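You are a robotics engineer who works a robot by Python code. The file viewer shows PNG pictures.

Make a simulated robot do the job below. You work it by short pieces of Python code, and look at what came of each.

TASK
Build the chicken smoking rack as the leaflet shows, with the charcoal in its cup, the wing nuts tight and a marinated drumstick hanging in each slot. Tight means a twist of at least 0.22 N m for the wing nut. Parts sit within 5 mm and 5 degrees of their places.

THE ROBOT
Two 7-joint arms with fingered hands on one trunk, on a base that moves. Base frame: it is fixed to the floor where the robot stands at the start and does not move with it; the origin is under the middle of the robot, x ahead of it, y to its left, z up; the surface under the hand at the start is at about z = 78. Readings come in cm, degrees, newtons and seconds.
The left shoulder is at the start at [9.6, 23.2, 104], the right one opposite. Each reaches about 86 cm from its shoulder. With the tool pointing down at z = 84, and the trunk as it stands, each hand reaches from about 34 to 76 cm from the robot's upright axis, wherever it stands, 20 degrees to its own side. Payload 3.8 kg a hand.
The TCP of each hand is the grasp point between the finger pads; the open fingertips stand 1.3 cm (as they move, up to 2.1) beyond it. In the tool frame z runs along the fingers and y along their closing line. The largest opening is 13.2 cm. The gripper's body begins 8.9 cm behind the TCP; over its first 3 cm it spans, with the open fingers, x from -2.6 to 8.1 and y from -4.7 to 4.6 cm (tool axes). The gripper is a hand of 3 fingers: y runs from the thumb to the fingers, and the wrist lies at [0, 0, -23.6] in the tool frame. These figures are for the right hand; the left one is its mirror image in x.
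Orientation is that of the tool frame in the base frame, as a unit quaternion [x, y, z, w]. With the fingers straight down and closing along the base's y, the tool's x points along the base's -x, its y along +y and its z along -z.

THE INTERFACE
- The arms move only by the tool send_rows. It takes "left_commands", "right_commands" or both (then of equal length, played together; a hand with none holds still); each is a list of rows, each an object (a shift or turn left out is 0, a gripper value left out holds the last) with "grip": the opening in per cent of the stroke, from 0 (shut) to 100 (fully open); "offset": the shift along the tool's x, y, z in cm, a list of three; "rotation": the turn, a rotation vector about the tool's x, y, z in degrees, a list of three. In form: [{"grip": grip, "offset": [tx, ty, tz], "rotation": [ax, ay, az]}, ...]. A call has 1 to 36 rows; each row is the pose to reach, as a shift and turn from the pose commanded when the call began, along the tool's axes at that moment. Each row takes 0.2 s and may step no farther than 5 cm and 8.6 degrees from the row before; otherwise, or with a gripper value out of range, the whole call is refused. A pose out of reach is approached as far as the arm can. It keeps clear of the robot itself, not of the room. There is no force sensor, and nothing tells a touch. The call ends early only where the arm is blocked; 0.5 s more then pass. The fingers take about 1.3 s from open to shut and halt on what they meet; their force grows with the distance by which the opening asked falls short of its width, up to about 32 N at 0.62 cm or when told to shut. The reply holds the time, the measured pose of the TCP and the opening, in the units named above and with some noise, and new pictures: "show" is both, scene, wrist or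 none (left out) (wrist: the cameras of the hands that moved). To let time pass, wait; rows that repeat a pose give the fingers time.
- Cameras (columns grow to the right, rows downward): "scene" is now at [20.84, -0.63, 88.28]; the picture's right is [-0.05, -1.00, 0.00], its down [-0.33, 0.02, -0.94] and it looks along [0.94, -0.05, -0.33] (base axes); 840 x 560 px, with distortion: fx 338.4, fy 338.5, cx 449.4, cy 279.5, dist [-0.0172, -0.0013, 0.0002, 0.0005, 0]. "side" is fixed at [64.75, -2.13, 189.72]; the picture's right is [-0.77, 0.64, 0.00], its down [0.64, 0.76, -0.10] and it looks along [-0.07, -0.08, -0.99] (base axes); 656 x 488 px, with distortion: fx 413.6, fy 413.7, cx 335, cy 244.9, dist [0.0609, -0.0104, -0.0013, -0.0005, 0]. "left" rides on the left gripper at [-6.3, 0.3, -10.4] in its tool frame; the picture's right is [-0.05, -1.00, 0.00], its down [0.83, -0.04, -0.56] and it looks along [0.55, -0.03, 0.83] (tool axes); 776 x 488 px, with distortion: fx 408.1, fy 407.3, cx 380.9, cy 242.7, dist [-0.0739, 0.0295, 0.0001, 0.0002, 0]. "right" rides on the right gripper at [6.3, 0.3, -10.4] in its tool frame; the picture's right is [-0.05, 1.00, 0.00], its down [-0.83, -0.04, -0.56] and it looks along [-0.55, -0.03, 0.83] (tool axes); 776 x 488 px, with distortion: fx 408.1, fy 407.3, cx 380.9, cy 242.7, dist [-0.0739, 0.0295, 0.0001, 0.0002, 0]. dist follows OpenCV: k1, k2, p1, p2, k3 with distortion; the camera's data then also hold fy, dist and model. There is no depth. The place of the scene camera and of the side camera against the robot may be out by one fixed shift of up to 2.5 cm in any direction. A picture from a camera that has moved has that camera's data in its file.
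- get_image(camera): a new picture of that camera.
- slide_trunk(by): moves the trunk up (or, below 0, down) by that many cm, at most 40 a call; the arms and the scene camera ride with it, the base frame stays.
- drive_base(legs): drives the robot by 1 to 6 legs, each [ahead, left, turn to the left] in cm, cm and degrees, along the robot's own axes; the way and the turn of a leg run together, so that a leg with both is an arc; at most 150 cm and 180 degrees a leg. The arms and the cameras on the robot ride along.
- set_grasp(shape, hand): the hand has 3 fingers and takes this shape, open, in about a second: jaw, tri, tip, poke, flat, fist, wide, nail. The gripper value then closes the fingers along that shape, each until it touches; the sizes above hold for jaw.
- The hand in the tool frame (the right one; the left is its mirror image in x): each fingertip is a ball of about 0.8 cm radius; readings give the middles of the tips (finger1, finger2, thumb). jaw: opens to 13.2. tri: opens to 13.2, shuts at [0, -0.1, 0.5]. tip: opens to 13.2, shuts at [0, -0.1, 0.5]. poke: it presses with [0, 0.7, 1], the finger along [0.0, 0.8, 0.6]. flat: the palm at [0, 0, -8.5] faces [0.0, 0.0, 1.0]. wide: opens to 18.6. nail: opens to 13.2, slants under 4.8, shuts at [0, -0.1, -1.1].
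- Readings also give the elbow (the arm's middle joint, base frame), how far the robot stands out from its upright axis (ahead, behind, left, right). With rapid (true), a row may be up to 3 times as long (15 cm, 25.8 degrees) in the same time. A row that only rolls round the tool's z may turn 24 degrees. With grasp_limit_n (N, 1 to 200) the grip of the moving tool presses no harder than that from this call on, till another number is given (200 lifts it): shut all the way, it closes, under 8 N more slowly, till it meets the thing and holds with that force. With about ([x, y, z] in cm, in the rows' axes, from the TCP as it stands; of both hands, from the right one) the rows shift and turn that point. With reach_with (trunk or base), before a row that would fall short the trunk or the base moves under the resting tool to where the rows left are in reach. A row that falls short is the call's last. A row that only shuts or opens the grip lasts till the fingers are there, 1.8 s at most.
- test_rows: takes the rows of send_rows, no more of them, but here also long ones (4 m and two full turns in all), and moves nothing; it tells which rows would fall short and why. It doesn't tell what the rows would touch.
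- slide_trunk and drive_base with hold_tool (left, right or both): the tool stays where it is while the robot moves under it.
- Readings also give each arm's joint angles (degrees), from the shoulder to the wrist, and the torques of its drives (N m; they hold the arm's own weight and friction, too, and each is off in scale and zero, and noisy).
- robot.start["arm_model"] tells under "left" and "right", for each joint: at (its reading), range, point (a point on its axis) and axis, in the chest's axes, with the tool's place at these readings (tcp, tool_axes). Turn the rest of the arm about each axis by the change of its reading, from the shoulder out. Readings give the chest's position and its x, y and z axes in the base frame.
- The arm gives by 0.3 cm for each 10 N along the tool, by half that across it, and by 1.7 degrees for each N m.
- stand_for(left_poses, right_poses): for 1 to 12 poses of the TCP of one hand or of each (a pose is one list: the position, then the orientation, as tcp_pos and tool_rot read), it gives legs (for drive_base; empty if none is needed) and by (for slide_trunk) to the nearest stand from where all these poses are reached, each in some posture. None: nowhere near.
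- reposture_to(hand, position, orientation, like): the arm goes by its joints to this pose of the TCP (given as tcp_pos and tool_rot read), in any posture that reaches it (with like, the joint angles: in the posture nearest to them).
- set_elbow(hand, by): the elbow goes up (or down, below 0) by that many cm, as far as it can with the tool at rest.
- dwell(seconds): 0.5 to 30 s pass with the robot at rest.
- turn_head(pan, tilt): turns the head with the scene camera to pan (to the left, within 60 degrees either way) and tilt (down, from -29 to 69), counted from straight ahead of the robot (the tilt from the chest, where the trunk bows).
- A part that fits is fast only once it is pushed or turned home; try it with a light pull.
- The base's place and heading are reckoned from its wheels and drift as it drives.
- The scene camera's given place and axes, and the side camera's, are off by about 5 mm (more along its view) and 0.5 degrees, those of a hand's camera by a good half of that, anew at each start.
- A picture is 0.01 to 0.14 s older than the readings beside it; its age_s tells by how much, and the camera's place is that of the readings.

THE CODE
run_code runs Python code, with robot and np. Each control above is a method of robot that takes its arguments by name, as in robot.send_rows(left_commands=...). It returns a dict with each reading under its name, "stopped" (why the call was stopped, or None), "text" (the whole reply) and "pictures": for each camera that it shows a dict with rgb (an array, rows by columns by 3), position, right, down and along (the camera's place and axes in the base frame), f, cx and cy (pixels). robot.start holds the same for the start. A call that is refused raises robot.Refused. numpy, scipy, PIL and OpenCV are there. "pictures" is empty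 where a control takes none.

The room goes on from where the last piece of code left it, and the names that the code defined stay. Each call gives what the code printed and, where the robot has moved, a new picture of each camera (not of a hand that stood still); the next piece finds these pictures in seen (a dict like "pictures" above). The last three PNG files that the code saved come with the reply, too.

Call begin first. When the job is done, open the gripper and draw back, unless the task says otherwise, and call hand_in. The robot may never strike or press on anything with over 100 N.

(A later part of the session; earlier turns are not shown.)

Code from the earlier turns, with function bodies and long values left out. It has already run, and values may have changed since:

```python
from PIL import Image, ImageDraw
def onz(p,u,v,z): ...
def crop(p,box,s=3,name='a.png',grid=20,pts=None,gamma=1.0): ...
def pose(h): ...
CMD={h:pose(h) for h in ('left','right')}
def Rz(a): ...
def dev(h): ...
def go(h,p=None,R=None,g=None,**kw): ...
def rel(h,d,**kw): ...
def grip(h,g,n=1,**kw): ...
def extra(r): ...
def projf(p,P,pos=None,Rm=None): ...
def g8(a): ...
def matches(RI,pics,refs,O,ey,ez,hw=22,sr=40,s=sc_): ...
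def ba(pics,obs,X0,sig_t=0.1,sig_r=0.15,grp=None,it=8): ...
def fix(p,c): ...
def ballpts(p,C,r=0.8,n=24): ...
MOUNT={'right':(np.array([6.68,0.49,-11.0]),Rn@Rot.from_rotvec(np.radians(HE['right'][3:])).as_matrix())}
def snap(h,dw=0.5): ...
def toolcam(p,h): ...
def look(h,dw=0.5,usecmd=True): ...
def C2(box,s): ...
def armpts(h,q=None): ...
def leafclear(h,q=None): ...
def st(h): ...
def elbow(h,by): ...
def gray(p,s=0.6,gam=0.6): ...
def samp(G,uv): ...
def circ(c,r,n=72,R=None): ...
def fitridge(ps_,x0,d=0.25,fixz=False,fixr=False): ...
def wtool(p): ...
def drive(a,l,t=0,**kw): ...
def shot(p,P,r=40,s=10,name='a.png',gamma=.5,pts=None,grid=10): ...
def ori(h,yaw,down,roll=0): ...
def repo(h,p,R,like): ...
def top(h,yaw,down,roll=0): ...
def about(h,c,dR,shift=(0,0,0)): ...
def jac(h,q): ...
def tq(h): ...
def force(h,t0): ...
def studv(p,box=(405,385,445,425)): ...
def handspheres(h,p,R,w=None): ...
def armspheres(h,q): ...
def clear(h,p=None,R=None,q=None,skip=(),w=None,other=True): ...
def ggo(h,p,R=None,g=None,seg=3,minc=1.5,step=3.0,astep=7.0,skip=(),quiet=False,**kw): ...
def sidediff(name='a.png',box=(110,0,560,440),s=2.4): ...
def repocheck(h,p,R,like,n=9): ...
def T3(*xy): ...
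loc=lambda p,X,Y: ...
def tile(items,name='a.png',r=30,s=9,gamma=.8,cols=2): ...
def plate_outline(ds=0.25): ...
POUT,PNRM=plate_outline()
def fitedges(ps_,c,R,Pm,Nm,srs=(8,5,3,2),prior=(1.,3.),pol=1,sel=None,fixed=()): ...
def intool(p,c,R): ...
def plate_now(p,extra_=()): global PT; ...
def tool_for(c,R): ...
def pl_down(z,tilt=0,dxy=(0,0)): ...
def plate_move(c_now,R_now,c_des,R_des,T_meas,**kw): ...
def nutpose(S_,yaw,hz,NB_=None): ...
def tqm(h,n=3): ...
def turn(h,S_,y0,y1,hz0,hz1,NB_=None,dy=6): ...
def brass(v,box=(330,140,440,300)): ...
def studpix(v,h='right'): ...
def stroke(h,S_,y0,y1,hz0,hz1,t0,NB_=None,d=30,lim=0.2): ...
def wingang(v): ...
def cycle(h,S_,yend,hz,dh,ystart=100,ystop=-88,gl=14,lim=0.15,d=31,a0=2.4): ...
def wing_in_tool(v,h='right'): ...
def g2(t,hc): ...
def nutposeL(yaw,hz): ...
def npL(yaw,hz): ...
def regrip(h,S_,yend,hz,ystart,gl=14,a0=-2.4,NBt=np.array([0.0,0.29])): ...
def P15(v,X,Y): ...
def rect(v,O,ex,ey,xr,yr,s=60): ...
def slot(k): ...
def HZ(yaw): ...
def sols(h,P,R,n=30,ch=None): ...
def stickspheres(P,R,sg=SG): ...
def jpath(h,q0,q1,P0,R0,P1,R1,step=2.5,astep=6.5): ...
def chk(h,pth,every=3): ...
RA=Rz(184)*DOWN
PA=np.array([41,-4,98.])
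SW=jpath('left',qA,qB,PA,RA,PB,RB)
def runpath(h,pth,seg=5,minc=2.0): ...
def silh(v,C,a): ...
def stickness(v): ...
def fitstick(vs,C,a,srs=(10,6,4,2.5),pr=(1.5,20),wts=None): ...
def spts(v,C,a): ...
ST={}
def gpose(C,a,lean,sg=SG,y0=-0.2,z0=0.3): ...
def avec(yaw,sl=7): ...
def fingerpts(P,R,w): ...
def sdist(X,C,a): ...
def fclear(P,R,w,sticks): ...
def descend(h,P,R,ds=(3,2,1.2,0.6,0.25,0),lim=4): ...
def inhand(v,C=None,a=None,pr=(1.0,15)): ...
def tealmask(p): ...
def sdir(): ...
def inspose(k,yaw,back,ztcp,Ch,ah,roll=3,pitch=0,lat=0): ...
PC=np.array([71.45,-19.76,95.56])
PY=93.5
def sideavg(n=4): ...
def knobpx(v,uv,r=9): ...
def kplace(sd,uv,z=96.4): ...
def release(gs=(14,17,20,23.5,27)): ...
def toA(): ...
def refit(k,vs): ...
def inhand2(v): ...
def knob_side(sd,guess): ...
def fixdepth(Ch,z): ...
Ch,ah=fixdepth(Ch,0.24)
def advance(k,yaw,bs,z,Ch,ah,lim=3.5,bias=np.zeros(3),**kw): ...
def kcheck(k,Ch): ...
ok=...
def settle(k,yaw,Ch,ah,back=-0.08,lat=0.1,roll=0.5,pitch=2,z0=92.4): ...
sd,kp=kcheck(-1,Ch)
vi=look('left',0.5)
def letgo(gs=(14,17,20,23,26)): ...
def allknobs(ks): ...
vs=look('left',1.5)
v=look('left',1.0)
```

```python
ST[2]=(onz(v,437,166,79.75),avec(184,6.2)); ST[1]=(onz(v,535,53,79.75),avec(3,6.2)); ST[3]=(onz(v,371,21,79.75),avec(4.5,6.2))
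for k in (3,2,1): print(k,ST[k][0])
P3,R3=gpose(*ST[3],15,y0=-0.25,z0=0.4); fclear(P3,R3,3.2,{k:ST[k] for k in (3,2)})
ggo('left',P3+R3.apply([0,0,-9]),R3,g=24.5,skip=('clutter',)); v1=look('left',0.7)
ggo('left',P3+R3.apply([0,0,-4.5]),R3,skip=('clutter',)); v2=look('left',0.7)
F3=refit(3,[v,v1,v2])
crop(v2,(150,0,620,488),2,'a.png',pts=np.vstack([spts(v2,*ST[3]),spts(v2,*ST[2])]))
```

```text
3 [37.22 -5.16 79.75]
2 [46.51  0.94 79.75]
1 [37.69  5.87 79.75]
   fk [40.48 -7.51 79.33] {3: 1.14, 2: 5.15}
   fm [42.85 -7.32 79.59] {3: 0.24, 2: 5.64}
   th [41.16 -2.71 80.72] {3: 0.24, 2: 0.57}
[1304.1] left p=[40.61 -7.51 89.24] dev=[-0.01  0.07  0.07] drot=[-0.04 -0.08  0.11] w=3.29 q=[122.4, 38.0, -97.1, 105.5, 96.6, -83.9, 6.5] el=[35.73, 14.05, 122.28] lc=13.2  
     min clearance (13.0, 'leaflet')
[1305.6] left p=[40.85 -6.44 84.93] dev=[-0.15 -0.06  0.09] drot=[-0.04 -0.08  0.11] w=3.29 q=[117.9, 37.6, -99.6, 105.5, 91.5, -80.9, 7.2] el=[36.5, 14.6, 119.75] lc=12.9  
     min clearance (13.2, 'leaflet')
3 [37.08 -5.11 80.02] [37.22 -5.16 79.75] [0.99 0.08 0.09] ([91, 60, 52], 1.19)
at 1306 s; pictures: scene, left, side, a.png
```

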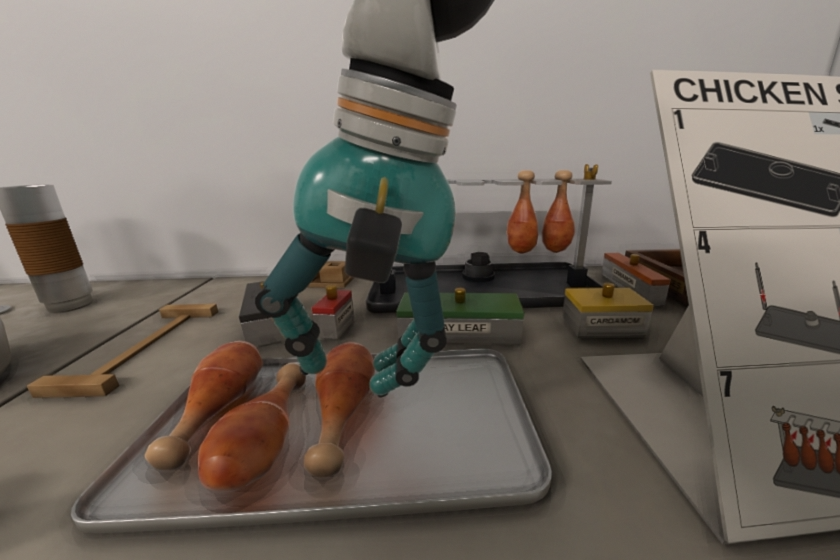

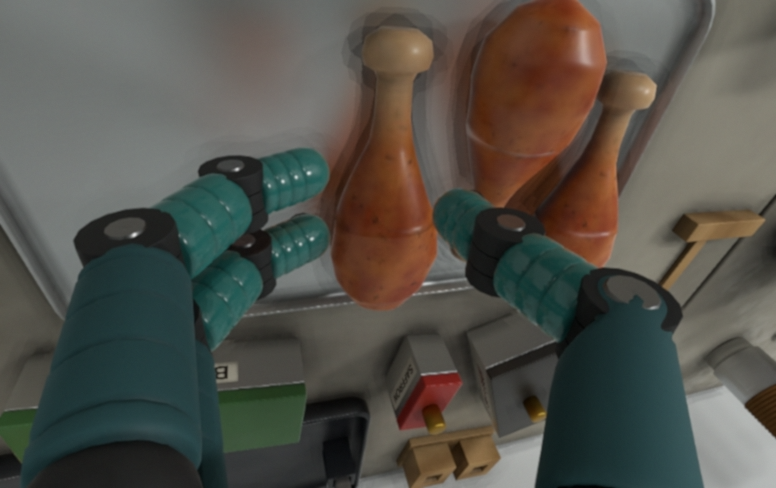

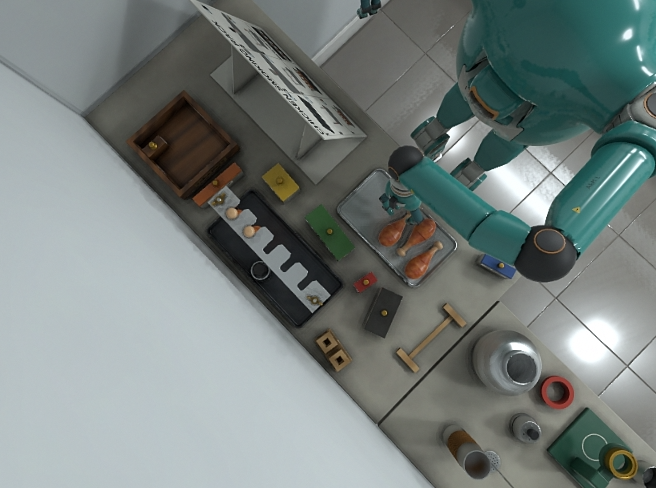

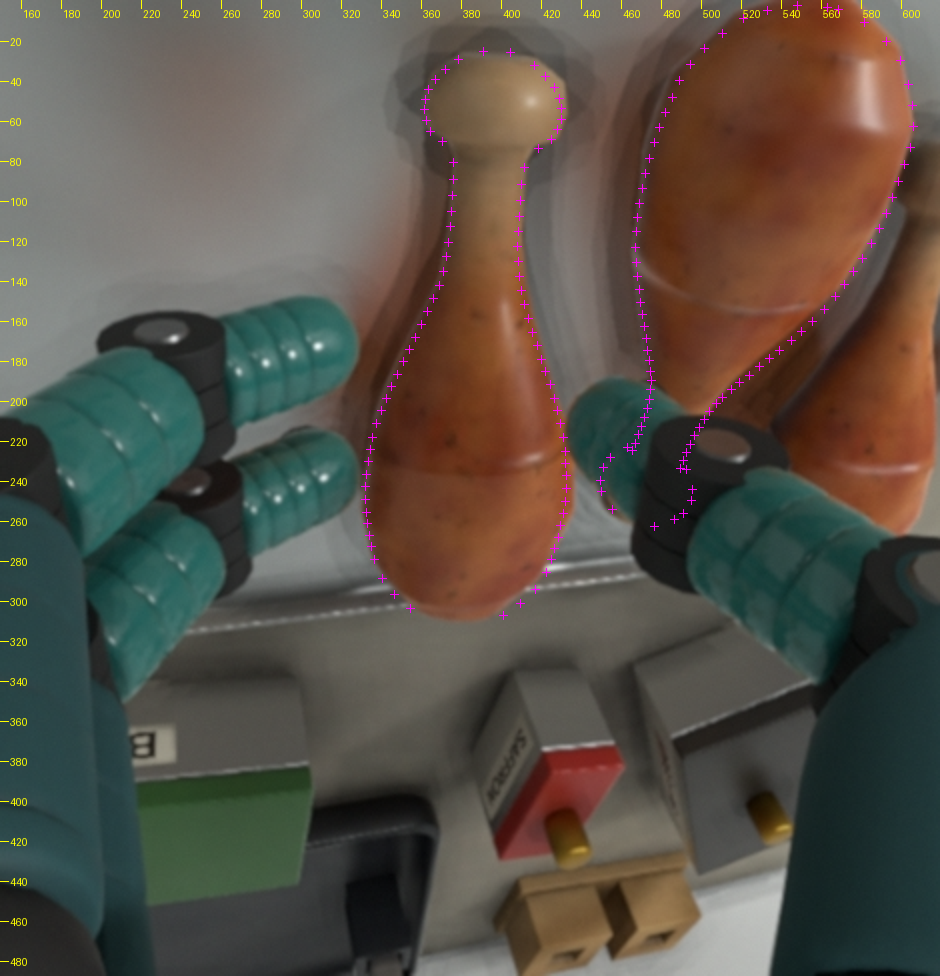

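```python
def pick(P,R,bias):
    t0=descend('left',P+bias,R,ds=(2.5,1.2,0.5,0.2,0))
    va=look('left')
    grip('left',0,grasp_limit_n=7,quiet=True); grip('left',0,n=2,quiet=True); grip('left',0,n=2,grasp_limit_n=22)
    vb=look('left'); print(vb['tips'].round(2).tolist())
    go('left',CMD['left'][0]+[0,0,2.5],step=0.6)
    vd=look('left',0.5); print(vd['tips'].round(2).tolist())
    ims=[np.array(crop(w,(270,30,500,410),1.8,'tmp_.jpg',gamma=0.8)) for w in [va,vb,vd]]
    Image.fromarray(np.hstack(ims)).save('a.png')
P3,R3=gpose(*ST[3],14,y0=-0.25,z0=0.4)
pick(P3,R3,np.array([0.15,0.1,-0.03]))
```

```text
2.5 [ 0.15 -0.06 -0.02] [0. 0. 0.]
1.2 [0.02 0.04 0.03] [-0.5 -0.4 -0. ]
0.5 [0.03 0.05 0.07] [-0.8  0.5  0.6]
0.2 [-0.14  0.05 -0.02] [-0.4  0.1  0.6]
0 [ 0.07 -0.04  0.04] [-0.8  0.6  0.4]
[1317.0] left p=[41.56 -5.11 80.61] dev=[ 0.04 -0.03  0.11] drot=[ 0.27  0.02 -0.16] w=2.04 q=[113.1, 37.7, -102.0, 104.4, 86.0, -77.3, 6.6] el=[36.45, 15.33, 117.11] lc=14.1  
[[-1.12, 0.88, 0.4], [1.23, 1.62, 0.4], [-0.01, -2.01, 0.26]]
[1319.7] left p=[41.48 -5.02 83.02] dev=[-0.04  0.06  0.02] drot=[ 0.16  0.01 -0.16] w=1.96 q=[115.7, 39.3, -101.1, 106.0, 88.7, -78.4, 6.0] el=[36.2, 15.58, 118.6] lc=14.1  
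[[-1.12, 0.88, 0.4], [1.21, 1.68, 0.46], [-0.01, -2.01, 0.26]]
at 1321 s; pictures: scene, left, side, a.png
```

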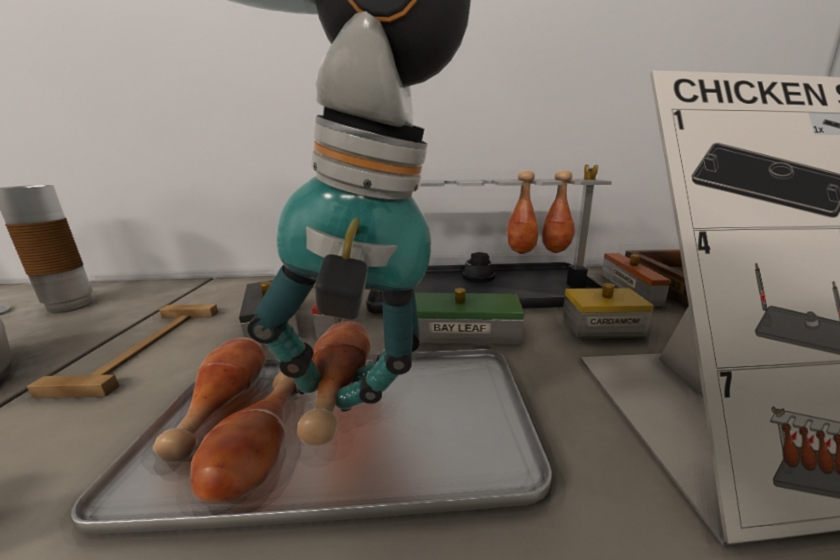

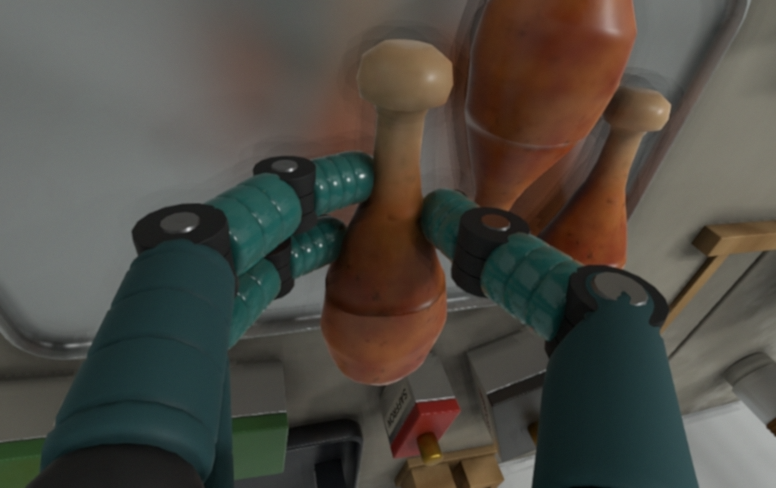

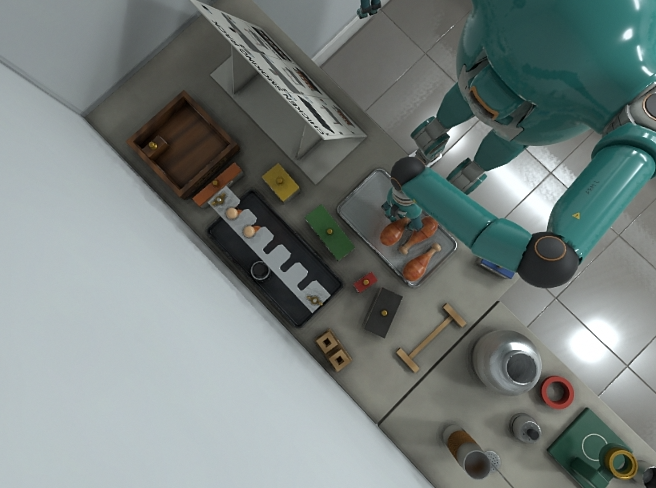

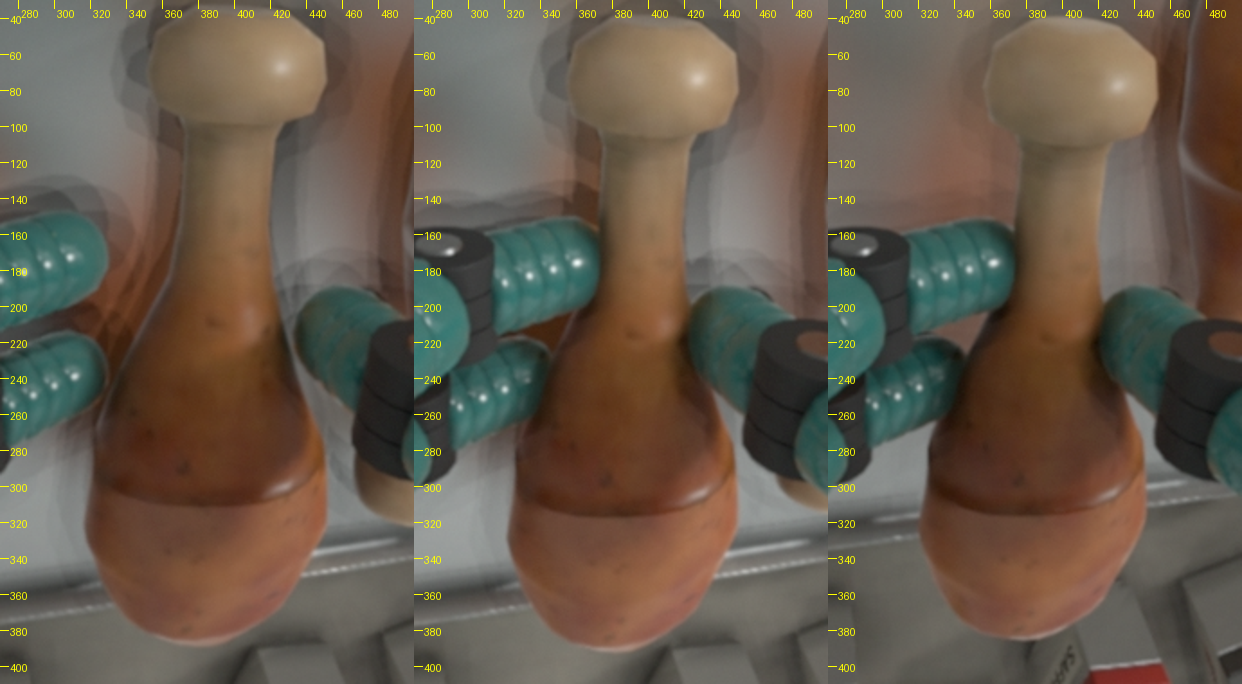

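```python
def carry():
    ggo('left',PA,RA,skip=('clutter',),seg=6,step=2.5,astep=5,quiet=True)
    runpath('left',SW,seg=15)
def present(k,yaw):
    vh=look('left',0.5); print(vh['tips'].round(2).tolist())
    Ch,ah,i=inhand2(vh); print(Ch,ah,i); Ch,ah=fixdepth(Ch,Ch[2]-0.7)
    ggo('left',inspose(k,yaw,11,95,Ch,ah)[0],Rz(min(yaw,0)*0.5-7)*HZ(0),skip=('clutter',),quiet=True)
    ggo('left',*inspose(k,yaw,6.0,92.6,Ch,ah),skip=('clutter','plate'),step=2)
    vj=look('left',0.7); sd=sideavg(2)
    T,R=vj['tool']; W,kp,r=knob_side(sd,T+R.apply(Ch)); Cs=R.inv().apply(W-T); print(kp,r,'side',Cs.round(2),'mono',Ch.round(2))
    Ch,ah=fixdepth(Ch,Cs[2]); print(Ch,ah)
    crop(vj,(100,0,700,420),1.8,'a.png',gamma=0.9,pts=np.vstack([projf(vj,PC+Rz(PY).apply(POUT))[::2]]))
    return Ch,ah
go('left',CMD['left'][0]+[0,0,4],step=1.5,quiet=True)
carry(); Ch,ah=present(0,-8)
```

```text
[ 127.   48. -113.  115.   50.  -79.  -71.] clutter 7.0
[ 120.   36. -128.  118.  -10.  -92. -128.] clutter 8.2
[[-1.12, 0.88, 0.4], [1.21, 1.68, 0.46], [-0.01, -2.01, 0.26]]
knob box 358 45 91 [-3.9  -0.42  0.59]
[-4.22 -0.39  0.43] [1.   0.01 0.01] ([61], 0.76)
[1333.7] left p=[ 65.38 -19.85  92.82] dev=[-0.18  0.13  0.22] drot=[-0.02 -0.2   0.13] w=1.93 q=[111.4, 16.3, -118.8, 79.1, 0.3, -78.5, -132.1] el=[36.04, 4.45, 112.55] lc=13.4  
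     min clearance (7.1, 'leaflet')
[-0.09 -5.94] 5.428645346294901 side [-4.34 -0.53  0.1 ] mono [-4.35 -0.35 -0.27]
[-4.28 -0.37  0.1 ] [1.   0.01 0.09]
at 1335 s; pictures: scene, left, side, a.png
```

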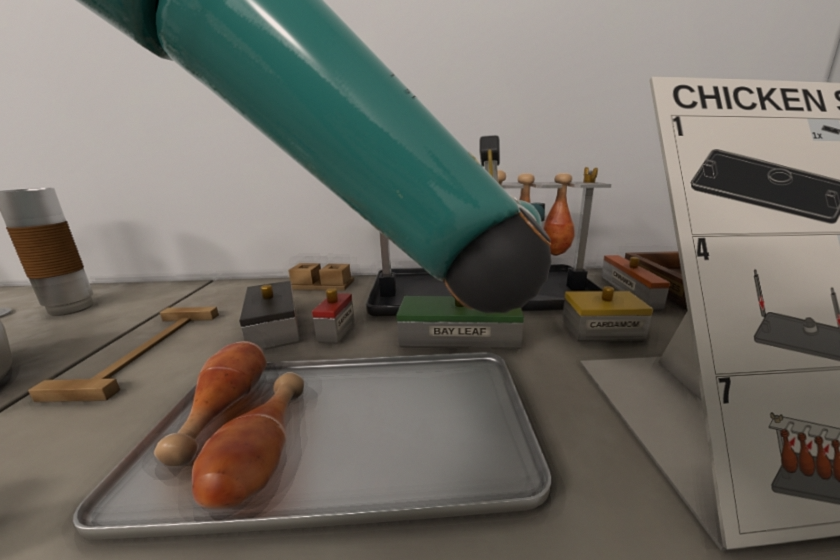

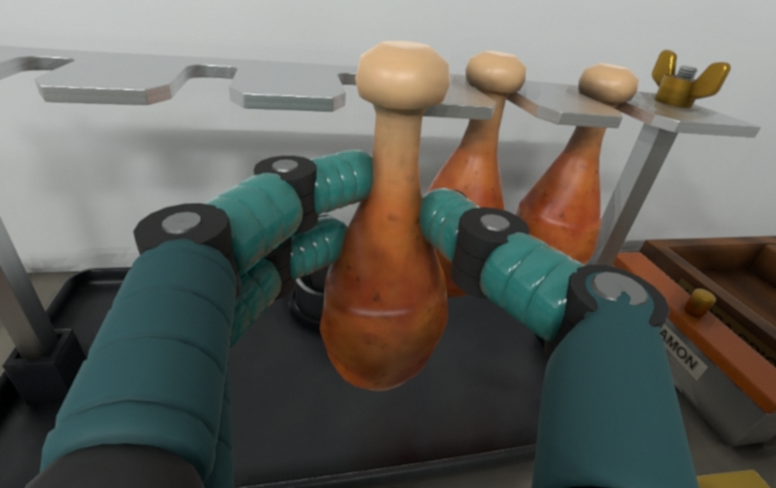

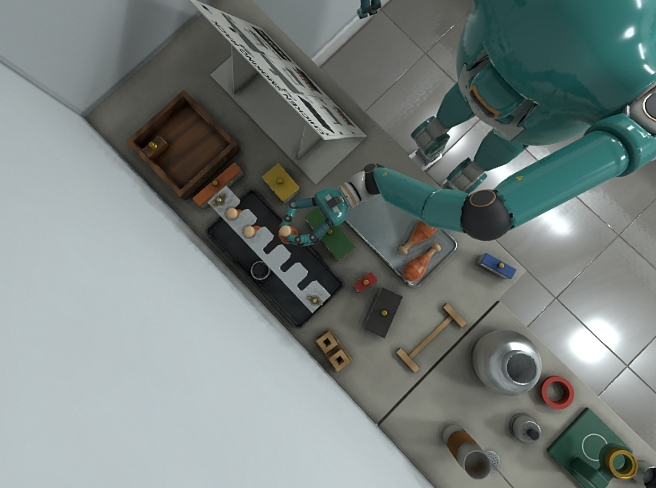

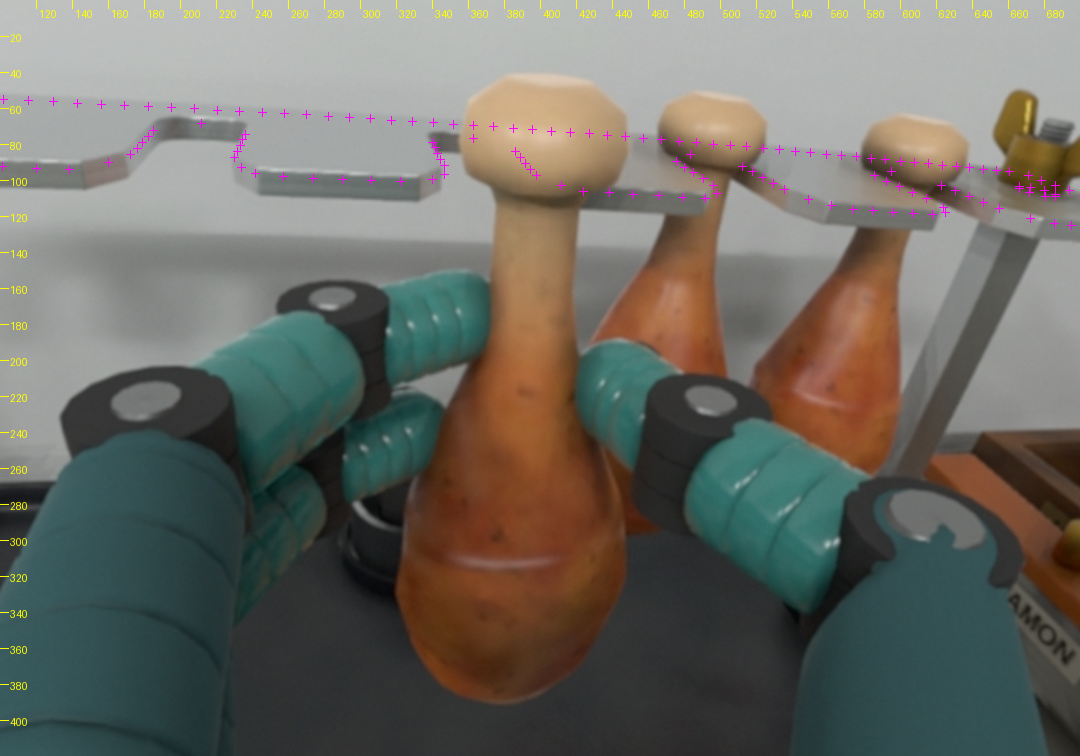

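```python
import inspect
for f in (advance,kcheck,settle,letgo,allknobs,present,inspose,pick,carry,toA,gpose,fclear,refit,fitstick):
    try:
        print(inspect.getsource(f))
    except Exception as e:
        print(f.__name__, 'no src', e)
st()
print(Ch,ah)
```

```text
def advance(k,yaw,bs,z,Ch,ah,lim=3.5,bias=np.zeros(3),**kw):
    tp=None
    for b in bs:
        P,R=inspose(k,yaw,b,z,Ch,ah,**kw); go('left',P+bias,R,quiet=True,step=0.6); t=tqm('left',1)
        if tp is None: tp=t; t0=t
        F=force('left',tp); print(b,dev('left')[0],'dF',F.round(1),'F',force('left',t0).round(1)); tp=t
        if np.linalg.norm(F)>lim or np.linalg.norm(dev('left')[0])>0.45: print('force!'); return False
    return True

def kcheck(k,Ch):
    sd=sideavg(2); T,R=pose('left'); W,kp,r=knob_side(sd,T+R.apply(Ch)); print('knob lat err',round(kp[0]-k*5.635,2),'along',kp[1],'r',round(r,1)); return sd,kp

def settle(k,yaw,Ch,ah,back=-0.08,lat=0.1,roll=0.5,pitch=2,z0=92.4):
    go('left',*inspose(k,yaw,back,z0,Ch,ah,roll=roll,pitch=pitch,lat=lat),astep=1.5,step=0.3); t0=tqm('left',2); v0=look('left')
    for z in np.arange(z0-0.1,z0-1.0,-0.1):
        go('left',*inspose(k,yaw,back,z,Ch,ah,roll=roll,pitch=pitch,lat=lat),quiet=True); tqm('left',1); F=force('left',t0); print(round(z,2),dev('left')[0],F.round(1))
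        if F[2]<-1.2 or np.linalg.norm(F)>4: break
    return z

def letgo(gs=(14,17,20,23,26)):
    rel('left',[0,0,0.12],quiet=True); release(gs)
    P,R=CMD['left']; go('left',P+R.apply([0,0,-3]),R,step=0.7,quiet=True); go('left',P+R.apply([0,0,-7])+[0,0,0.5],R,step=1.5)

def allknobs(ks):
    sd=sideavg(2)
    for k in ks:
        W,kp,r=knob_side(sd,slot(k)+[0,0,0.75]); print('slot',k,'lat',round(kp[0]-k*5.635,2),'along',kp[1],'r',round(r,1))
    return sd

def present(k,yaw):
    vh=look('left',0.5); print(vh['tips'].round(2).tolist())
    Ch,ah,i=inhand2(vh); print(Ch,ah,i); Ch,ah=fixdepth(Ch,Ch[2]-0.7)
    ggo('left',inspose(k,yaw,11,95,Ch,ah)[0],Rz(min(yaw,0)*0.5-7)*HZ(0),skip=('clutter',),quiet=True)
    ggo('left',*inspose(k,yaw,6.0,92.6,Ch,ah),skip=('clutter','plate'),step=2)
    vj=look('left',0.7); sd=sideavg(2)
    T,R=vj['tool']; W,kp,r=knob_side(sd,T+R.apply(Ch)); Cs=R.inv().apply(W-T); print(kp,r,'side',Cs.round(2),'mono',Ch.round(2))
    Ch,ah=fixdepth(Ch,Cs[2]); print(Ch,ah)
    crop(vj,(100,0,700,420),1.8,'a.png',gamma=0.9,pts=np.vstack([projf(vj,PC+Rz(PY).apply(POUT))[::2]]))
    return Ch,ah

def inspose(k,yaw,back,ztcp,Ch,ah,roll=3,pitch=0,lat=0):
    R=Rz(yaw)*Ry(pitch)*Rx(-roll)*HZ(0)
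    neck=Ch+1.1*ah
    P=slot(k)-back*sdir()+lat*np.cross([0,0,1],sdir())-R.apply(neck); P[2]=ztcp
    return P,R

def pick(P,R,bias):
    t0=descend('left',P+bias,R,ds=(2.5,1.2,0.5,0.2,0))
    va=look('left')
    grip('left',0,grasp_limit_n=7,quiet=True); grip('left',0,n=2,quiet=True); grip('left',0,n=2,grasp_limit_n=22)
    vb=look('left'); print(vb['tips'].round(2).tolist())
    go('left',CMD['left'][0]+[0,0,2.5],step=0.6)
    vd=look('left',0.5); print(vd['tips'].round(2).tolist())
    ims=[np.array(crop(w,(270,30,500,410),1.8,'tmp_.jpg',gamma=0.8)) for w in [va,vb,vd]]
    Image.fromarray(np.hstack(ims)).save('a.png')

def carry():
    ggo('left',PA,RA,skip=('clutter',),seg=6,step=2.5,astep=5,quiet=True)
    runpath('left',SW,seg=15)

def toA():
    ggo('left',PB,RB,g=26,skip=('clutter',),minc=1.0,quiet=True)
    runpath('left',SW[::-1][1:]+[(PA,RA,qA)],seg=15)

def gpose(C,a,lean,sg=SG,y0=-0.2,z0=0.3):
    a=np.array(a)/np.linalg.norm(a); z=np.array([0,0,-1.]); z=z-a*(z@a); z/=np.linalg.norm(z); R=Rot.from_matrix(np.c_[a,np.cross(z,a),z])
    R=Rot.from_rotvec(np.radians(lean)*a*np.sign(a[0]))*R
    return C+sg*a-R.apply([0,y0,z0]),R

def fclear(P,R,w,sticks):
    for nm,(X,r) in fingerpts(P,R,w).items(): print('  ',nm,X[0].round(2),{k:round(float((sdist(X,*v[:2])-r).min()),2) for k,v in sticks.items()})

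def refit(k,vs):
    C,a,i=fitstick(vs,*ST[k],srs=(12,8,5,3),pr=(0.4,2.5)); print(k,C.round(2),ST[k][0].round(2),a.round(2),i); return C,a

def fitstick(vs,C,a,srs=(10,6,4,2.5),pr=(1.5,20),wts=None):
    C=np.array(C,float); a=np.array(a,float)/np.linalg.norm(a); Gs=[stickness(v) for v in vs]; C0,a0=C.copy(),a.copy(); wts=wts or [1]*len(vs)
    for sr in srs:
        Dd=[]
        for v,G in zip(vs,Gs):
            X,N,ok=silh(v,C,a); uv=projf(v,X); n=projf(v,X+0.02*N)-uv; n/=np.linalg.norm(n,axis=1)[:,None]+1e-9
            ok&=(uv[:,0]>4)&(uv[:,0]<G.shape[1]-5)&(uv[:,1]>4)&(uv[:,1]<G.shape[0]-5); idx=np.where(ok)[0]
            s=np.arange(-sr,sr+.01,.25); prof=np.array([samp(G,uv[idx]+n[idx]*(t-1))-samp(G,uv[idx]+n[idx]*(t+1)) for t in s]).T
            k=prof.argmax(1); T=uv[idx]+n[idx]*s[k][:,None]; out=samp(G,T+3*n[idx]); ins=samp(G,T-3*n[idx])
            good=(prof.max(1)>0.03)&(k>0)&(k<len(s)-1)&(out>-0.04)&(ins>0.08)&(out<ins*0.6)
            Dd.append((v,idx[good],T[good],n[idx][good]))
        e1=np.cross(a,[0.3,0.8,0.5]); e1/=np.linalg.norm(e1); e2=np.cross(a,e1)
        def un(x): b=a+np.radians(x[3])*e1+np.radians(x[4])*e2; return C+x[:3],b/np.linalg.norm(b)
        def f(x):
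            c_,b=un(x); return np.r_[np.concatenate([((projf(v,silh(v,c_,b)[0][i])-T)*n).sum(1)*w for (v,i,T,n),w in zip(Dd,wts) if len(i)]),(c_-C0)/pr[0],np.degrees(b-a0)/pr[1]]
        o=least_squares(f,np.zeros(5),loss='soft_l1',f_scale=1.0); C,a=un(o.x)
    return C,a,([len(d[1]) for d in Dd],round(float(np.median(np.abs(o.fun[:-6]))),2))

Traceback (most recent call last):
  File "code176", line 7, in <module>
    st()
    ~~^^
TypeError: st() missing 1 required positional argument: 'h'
at 1335 s; pictures: none, as the robot has not moved
```

```python
st('left'); print(Ch,ah)
ok=advance(0,-8,[4.5,3.7,3.0],92.45,Ch,ah); sd,kp=kcheck(0,Ch)
v=look('left'); crop(v,(100,0,700,420),1.8,'a.png',gamma=0.9,pts=np.vstack([projf(v,PC+Rz(PY).apply(POUT))[::2]]))
```

```text
[1335.4] left p=[ 65.39 -19.83  92.83] dev=[-0.17  0.15  0.23] drot=[-0.02 -0.21 -0.03] w=1.93 q=[111.5, 16.4, -118.8, 79.2, 0.3, -78.5, -132.1] el=[35.86, 4.75, 112.73] lc=13.4  
[-4.28 -0.37  0.1 ] [1.   0.01 0.09]
4.5 [-0.01  0.03  0.07] dF [0. 0. 0.] F [0. 0. 0.]
3.7 [-0.09 -0.13 -0.08] dF [-0.1 -0.1  0.1] F [-0.1 -0.1  0.1]
3.0 [ 0.11 -0.02 -0.08] dF [-0.6  0.4  0.1] F [-0.7  0.3  0.2]
knob lat err -0.2 along -3.18 r 5.3
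at 1341 s; pictures: scene, left, side, a.png
```

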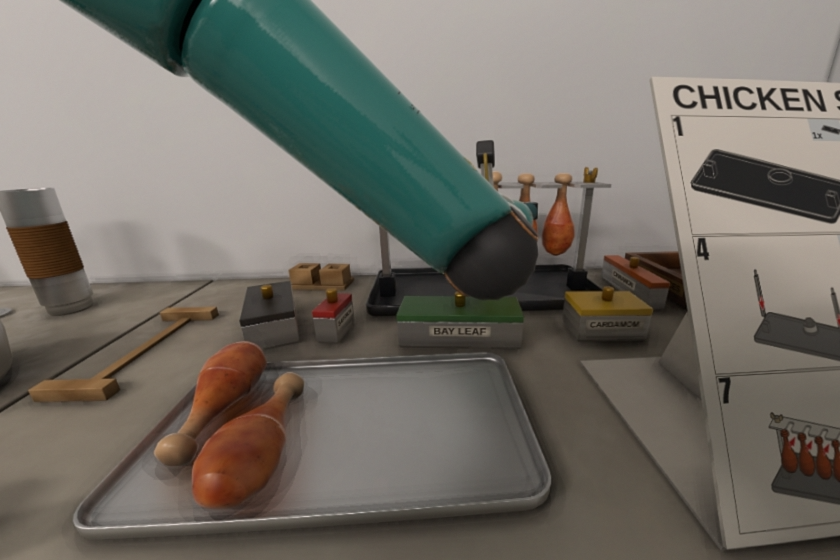

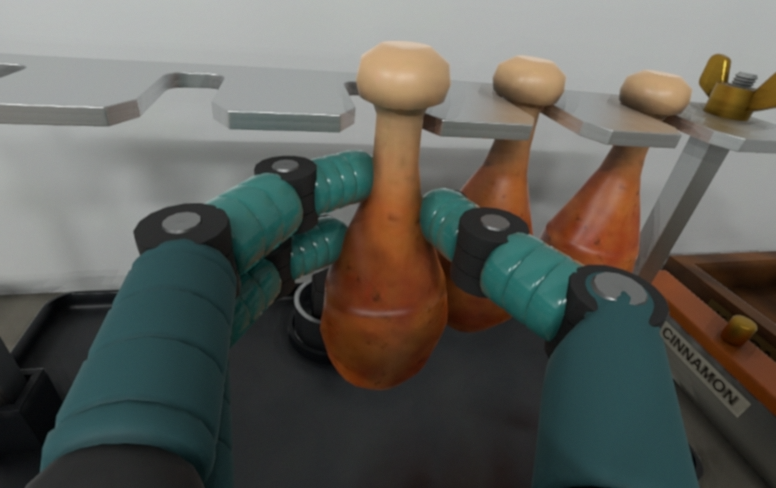

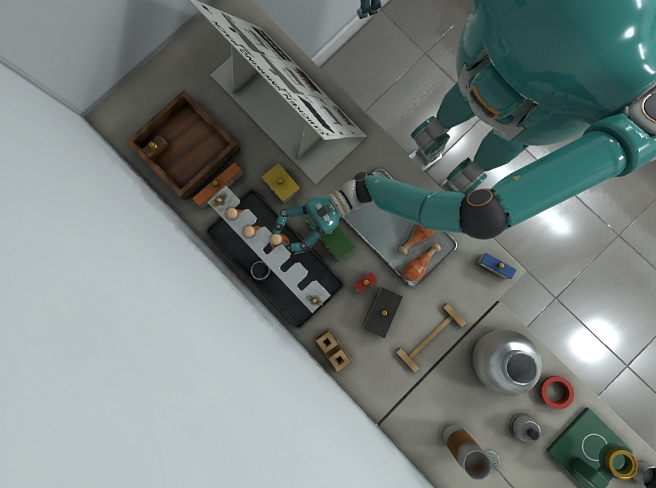

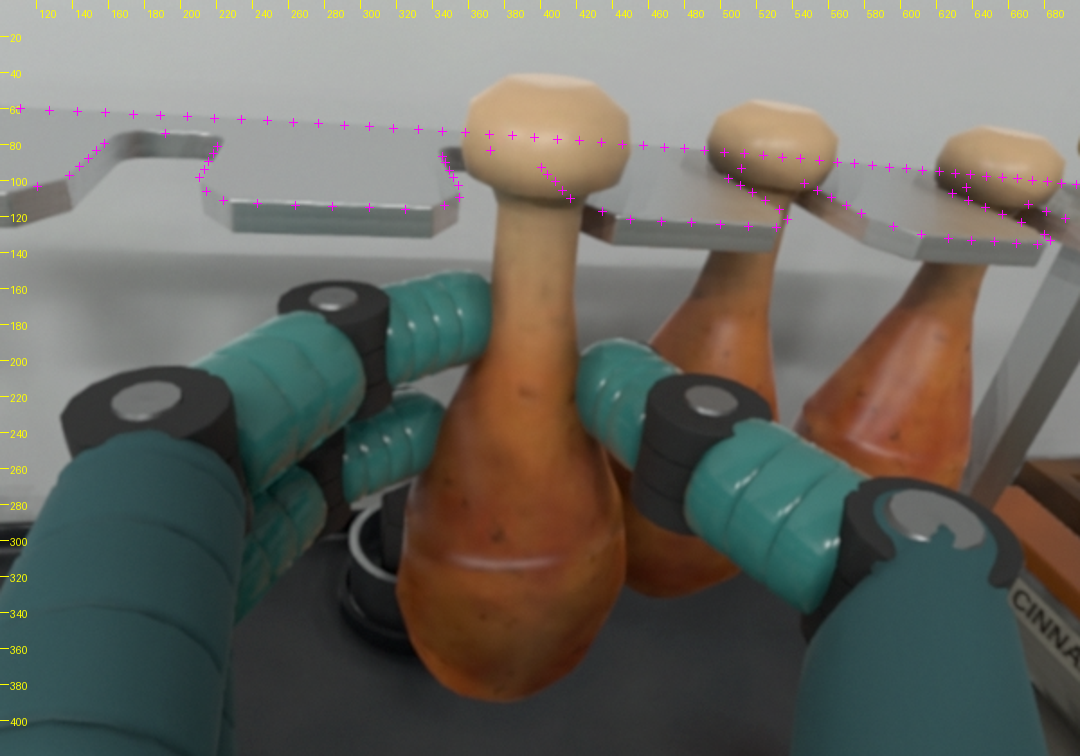

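```python
ok=advance(0,-8,[3.0,2.4,1.8,1.2,0.7,0.3],92.45,Ch,ah,lat=0.06); sd,kp=kcheck(0,Ch)
v=look('left'); crop(v,(100,0,700,420),1.8,'a.png',gamma=0.9,pts=np.vstack([projf(v,PC+Rz(PY).apply(POUT))[::2]]))
```

```text
3.0 [ 0.01  0.01 -0.05] dF [0. 0. 0.] F [0. 0. 0.]
2.4 [ 0.14 -0.09 -0.12] dF [ 0.5 -0.3  0. ] F [ 0.5 -0.3  0. ]
1.8 [ 0.02 -0.09  0.03] dF [ 0.2 -0.3  0.1] F [ 0.7 -0.6  0.2]
1.2 [-0.13 -0.08  0.02] dF [ 0.5  0.1 -0.1] F [ 1.2 -0.6  0.1]
0.7 [ 0.05 -0.03  0.02] dF [-0.6  0.8  0.5] F [0.6 0.2 0.6]
0.3 [ 0.09 -0.16 -0.03] dF [ 0.8 -0.6 -0.4] F [ 1.5 -0.4  0.2]
knob lat err -0.15 along -0.49 r 5.5
at 1349 s; pictures: scene, left, side, a.png
```

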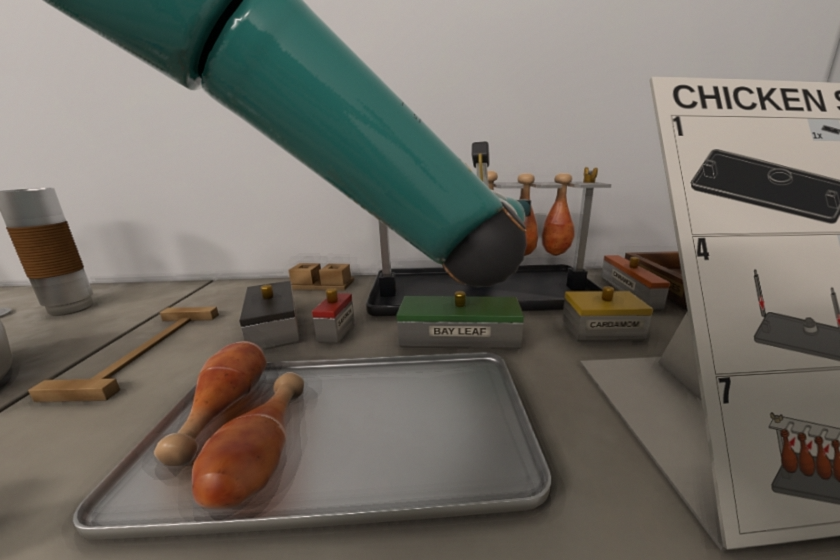

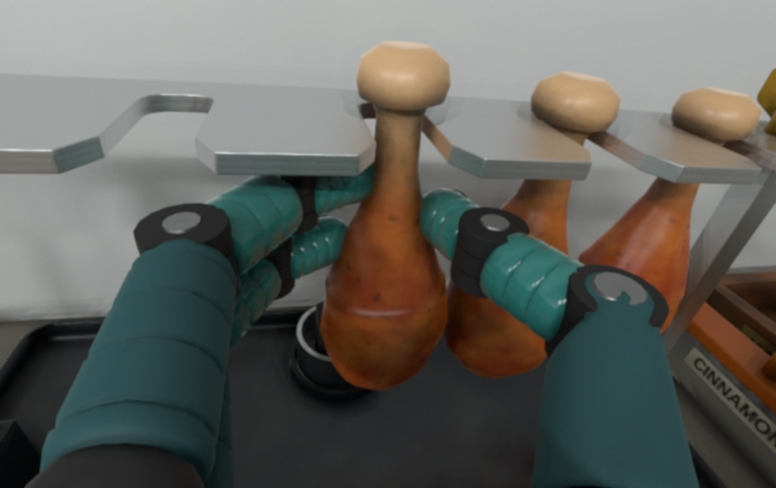

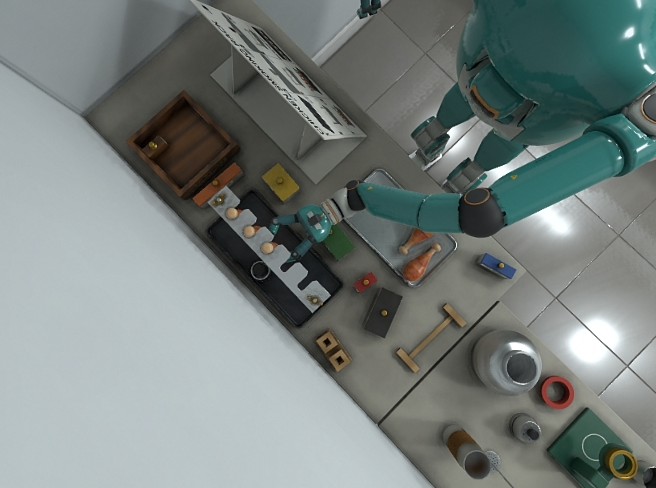

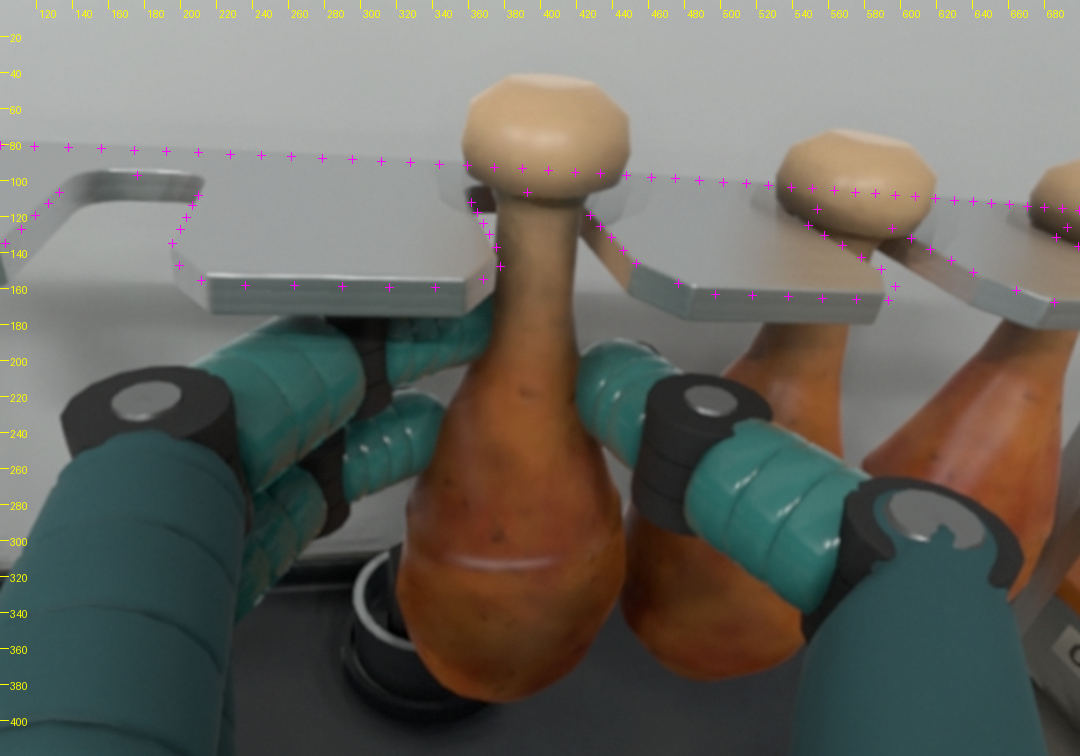

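```python
z=settle(0,-8,Ch,ah,pitch=3,z0=92.3,back=-0.12); sd,kp=kcheck(0,Ch)
v=look('left'); crop(v,(100,0,700,420),1.8,'a.png',gamma=0.9)
```

```text
[1349.7] left p=[ 71.37 -19.41  92.42] dev=[ 0.13 -0.13  0.12] drot=[-0.12 -0.1   0.12] w=1.92 q=[110.3, 15.0, -118.9, 65.3, 2.3, -64.2, -135.4] el=[35.65, 4.08, 112.07] lc=12.5  
92.2 [ 0.09 -0.11 -0.07] [ 0.  -0.2  0.2]
92.1 [-0.13 -0.12 -0.  ] [-0.9  0.2  0.5]
92.0 [-0.   -0.07  0.13] [-1.2  0.1 -0.3]
91.9 [ 0.01 -0.07  0.19] [-0.2 -0.6 -2.6]
knob lat err -0.08 along -0.13 r 5.5
at 1357 s; pictures: scene, left, side, a.png
```

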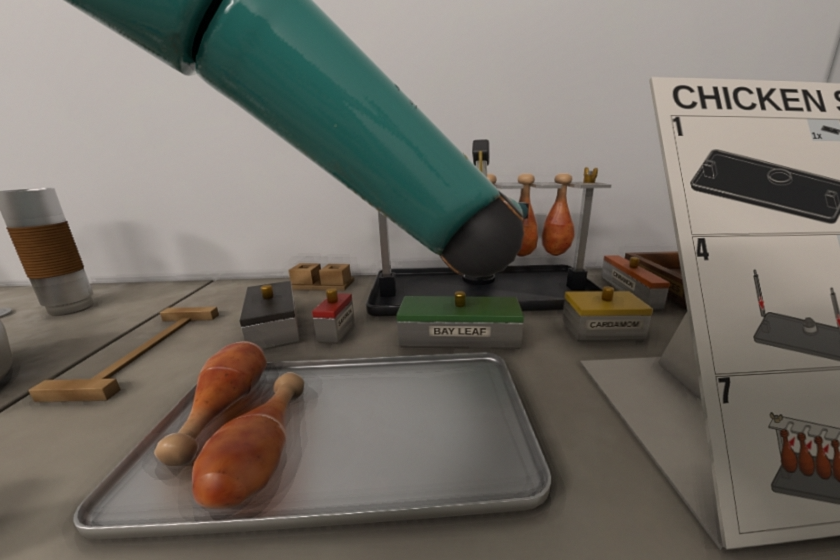

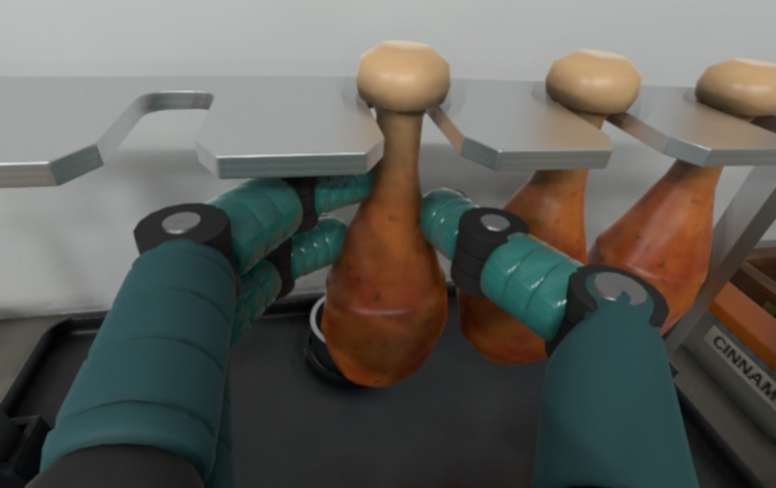

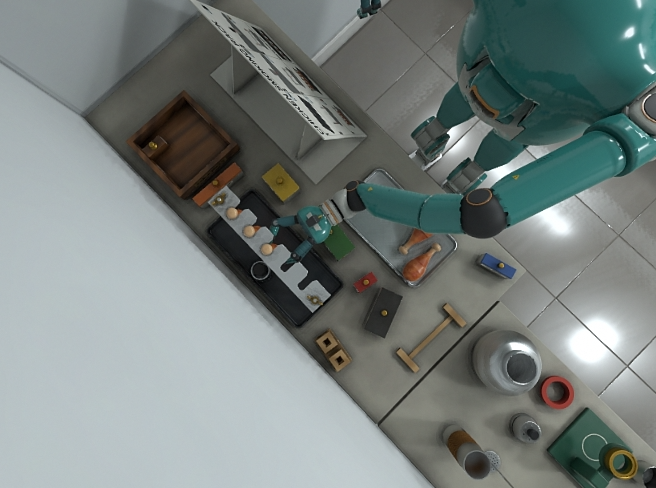

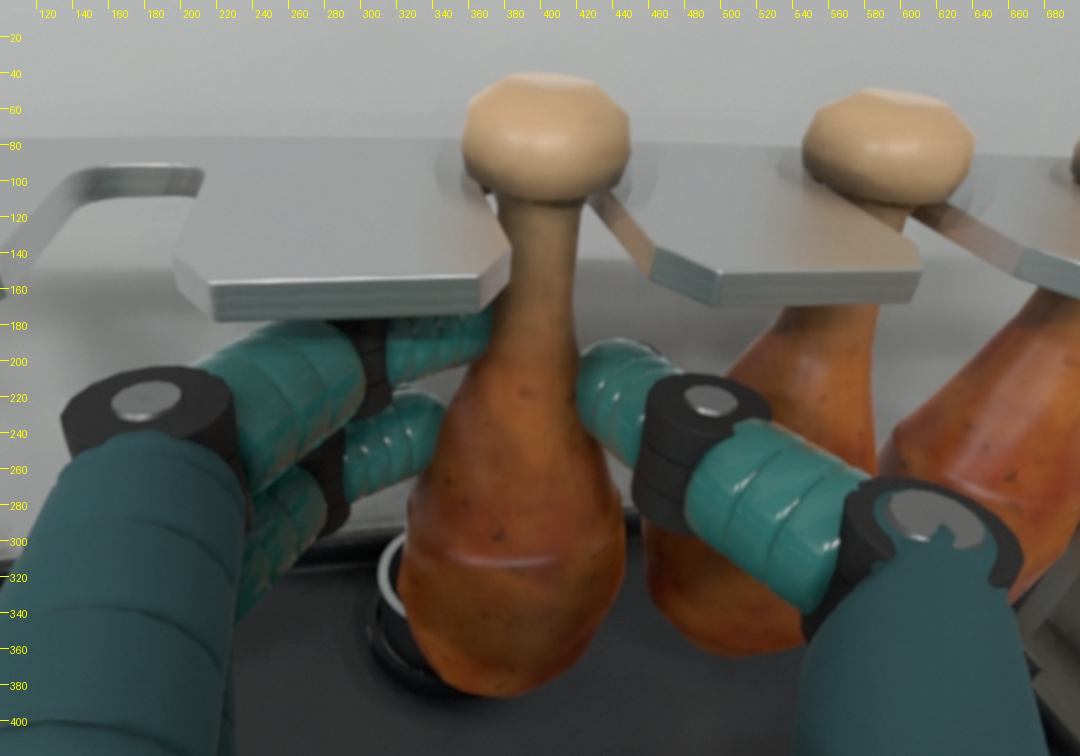

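```python
letgo(); sd=allknobs([-2,-1,0])
v=look('left',0.5); crop(v,(100,0,776,420),1.6,'a.png',gamma=0.9)
```

```text
[1358.8] left p=[ 71.24 -19.36  92.1 ] dev=[-0.   -0.08  0.08] drot=[-0.12 -0.1   0.12] w=3.49 q=[110.0, 14.9, -118.9, 65.1, 2.1, -64.3, -135.2] el=[35.95, 4.13, 111.65] lc=12.7  
[1361.2] left p=[ 64.32 -18.23  92.9 ] dev=[-0.    0.08  0.01] drot=[-0.03 -0.03  0.2 ] w=3.39 q=[115.2, 20.2, -119.8, 87.0, 3.5, -79.2, -134.1] el=[36.72, 6.06, 114.64] lc=13.7  
slot -2 lat -0.18 along -0.09 r 5.3
slot -1 lat -0.12 along -0.03 r 5.4
slot 0 lat -0.14 along -0.13 r 5.5
at 1363 s; pictures: scene, left, side, a.png
```

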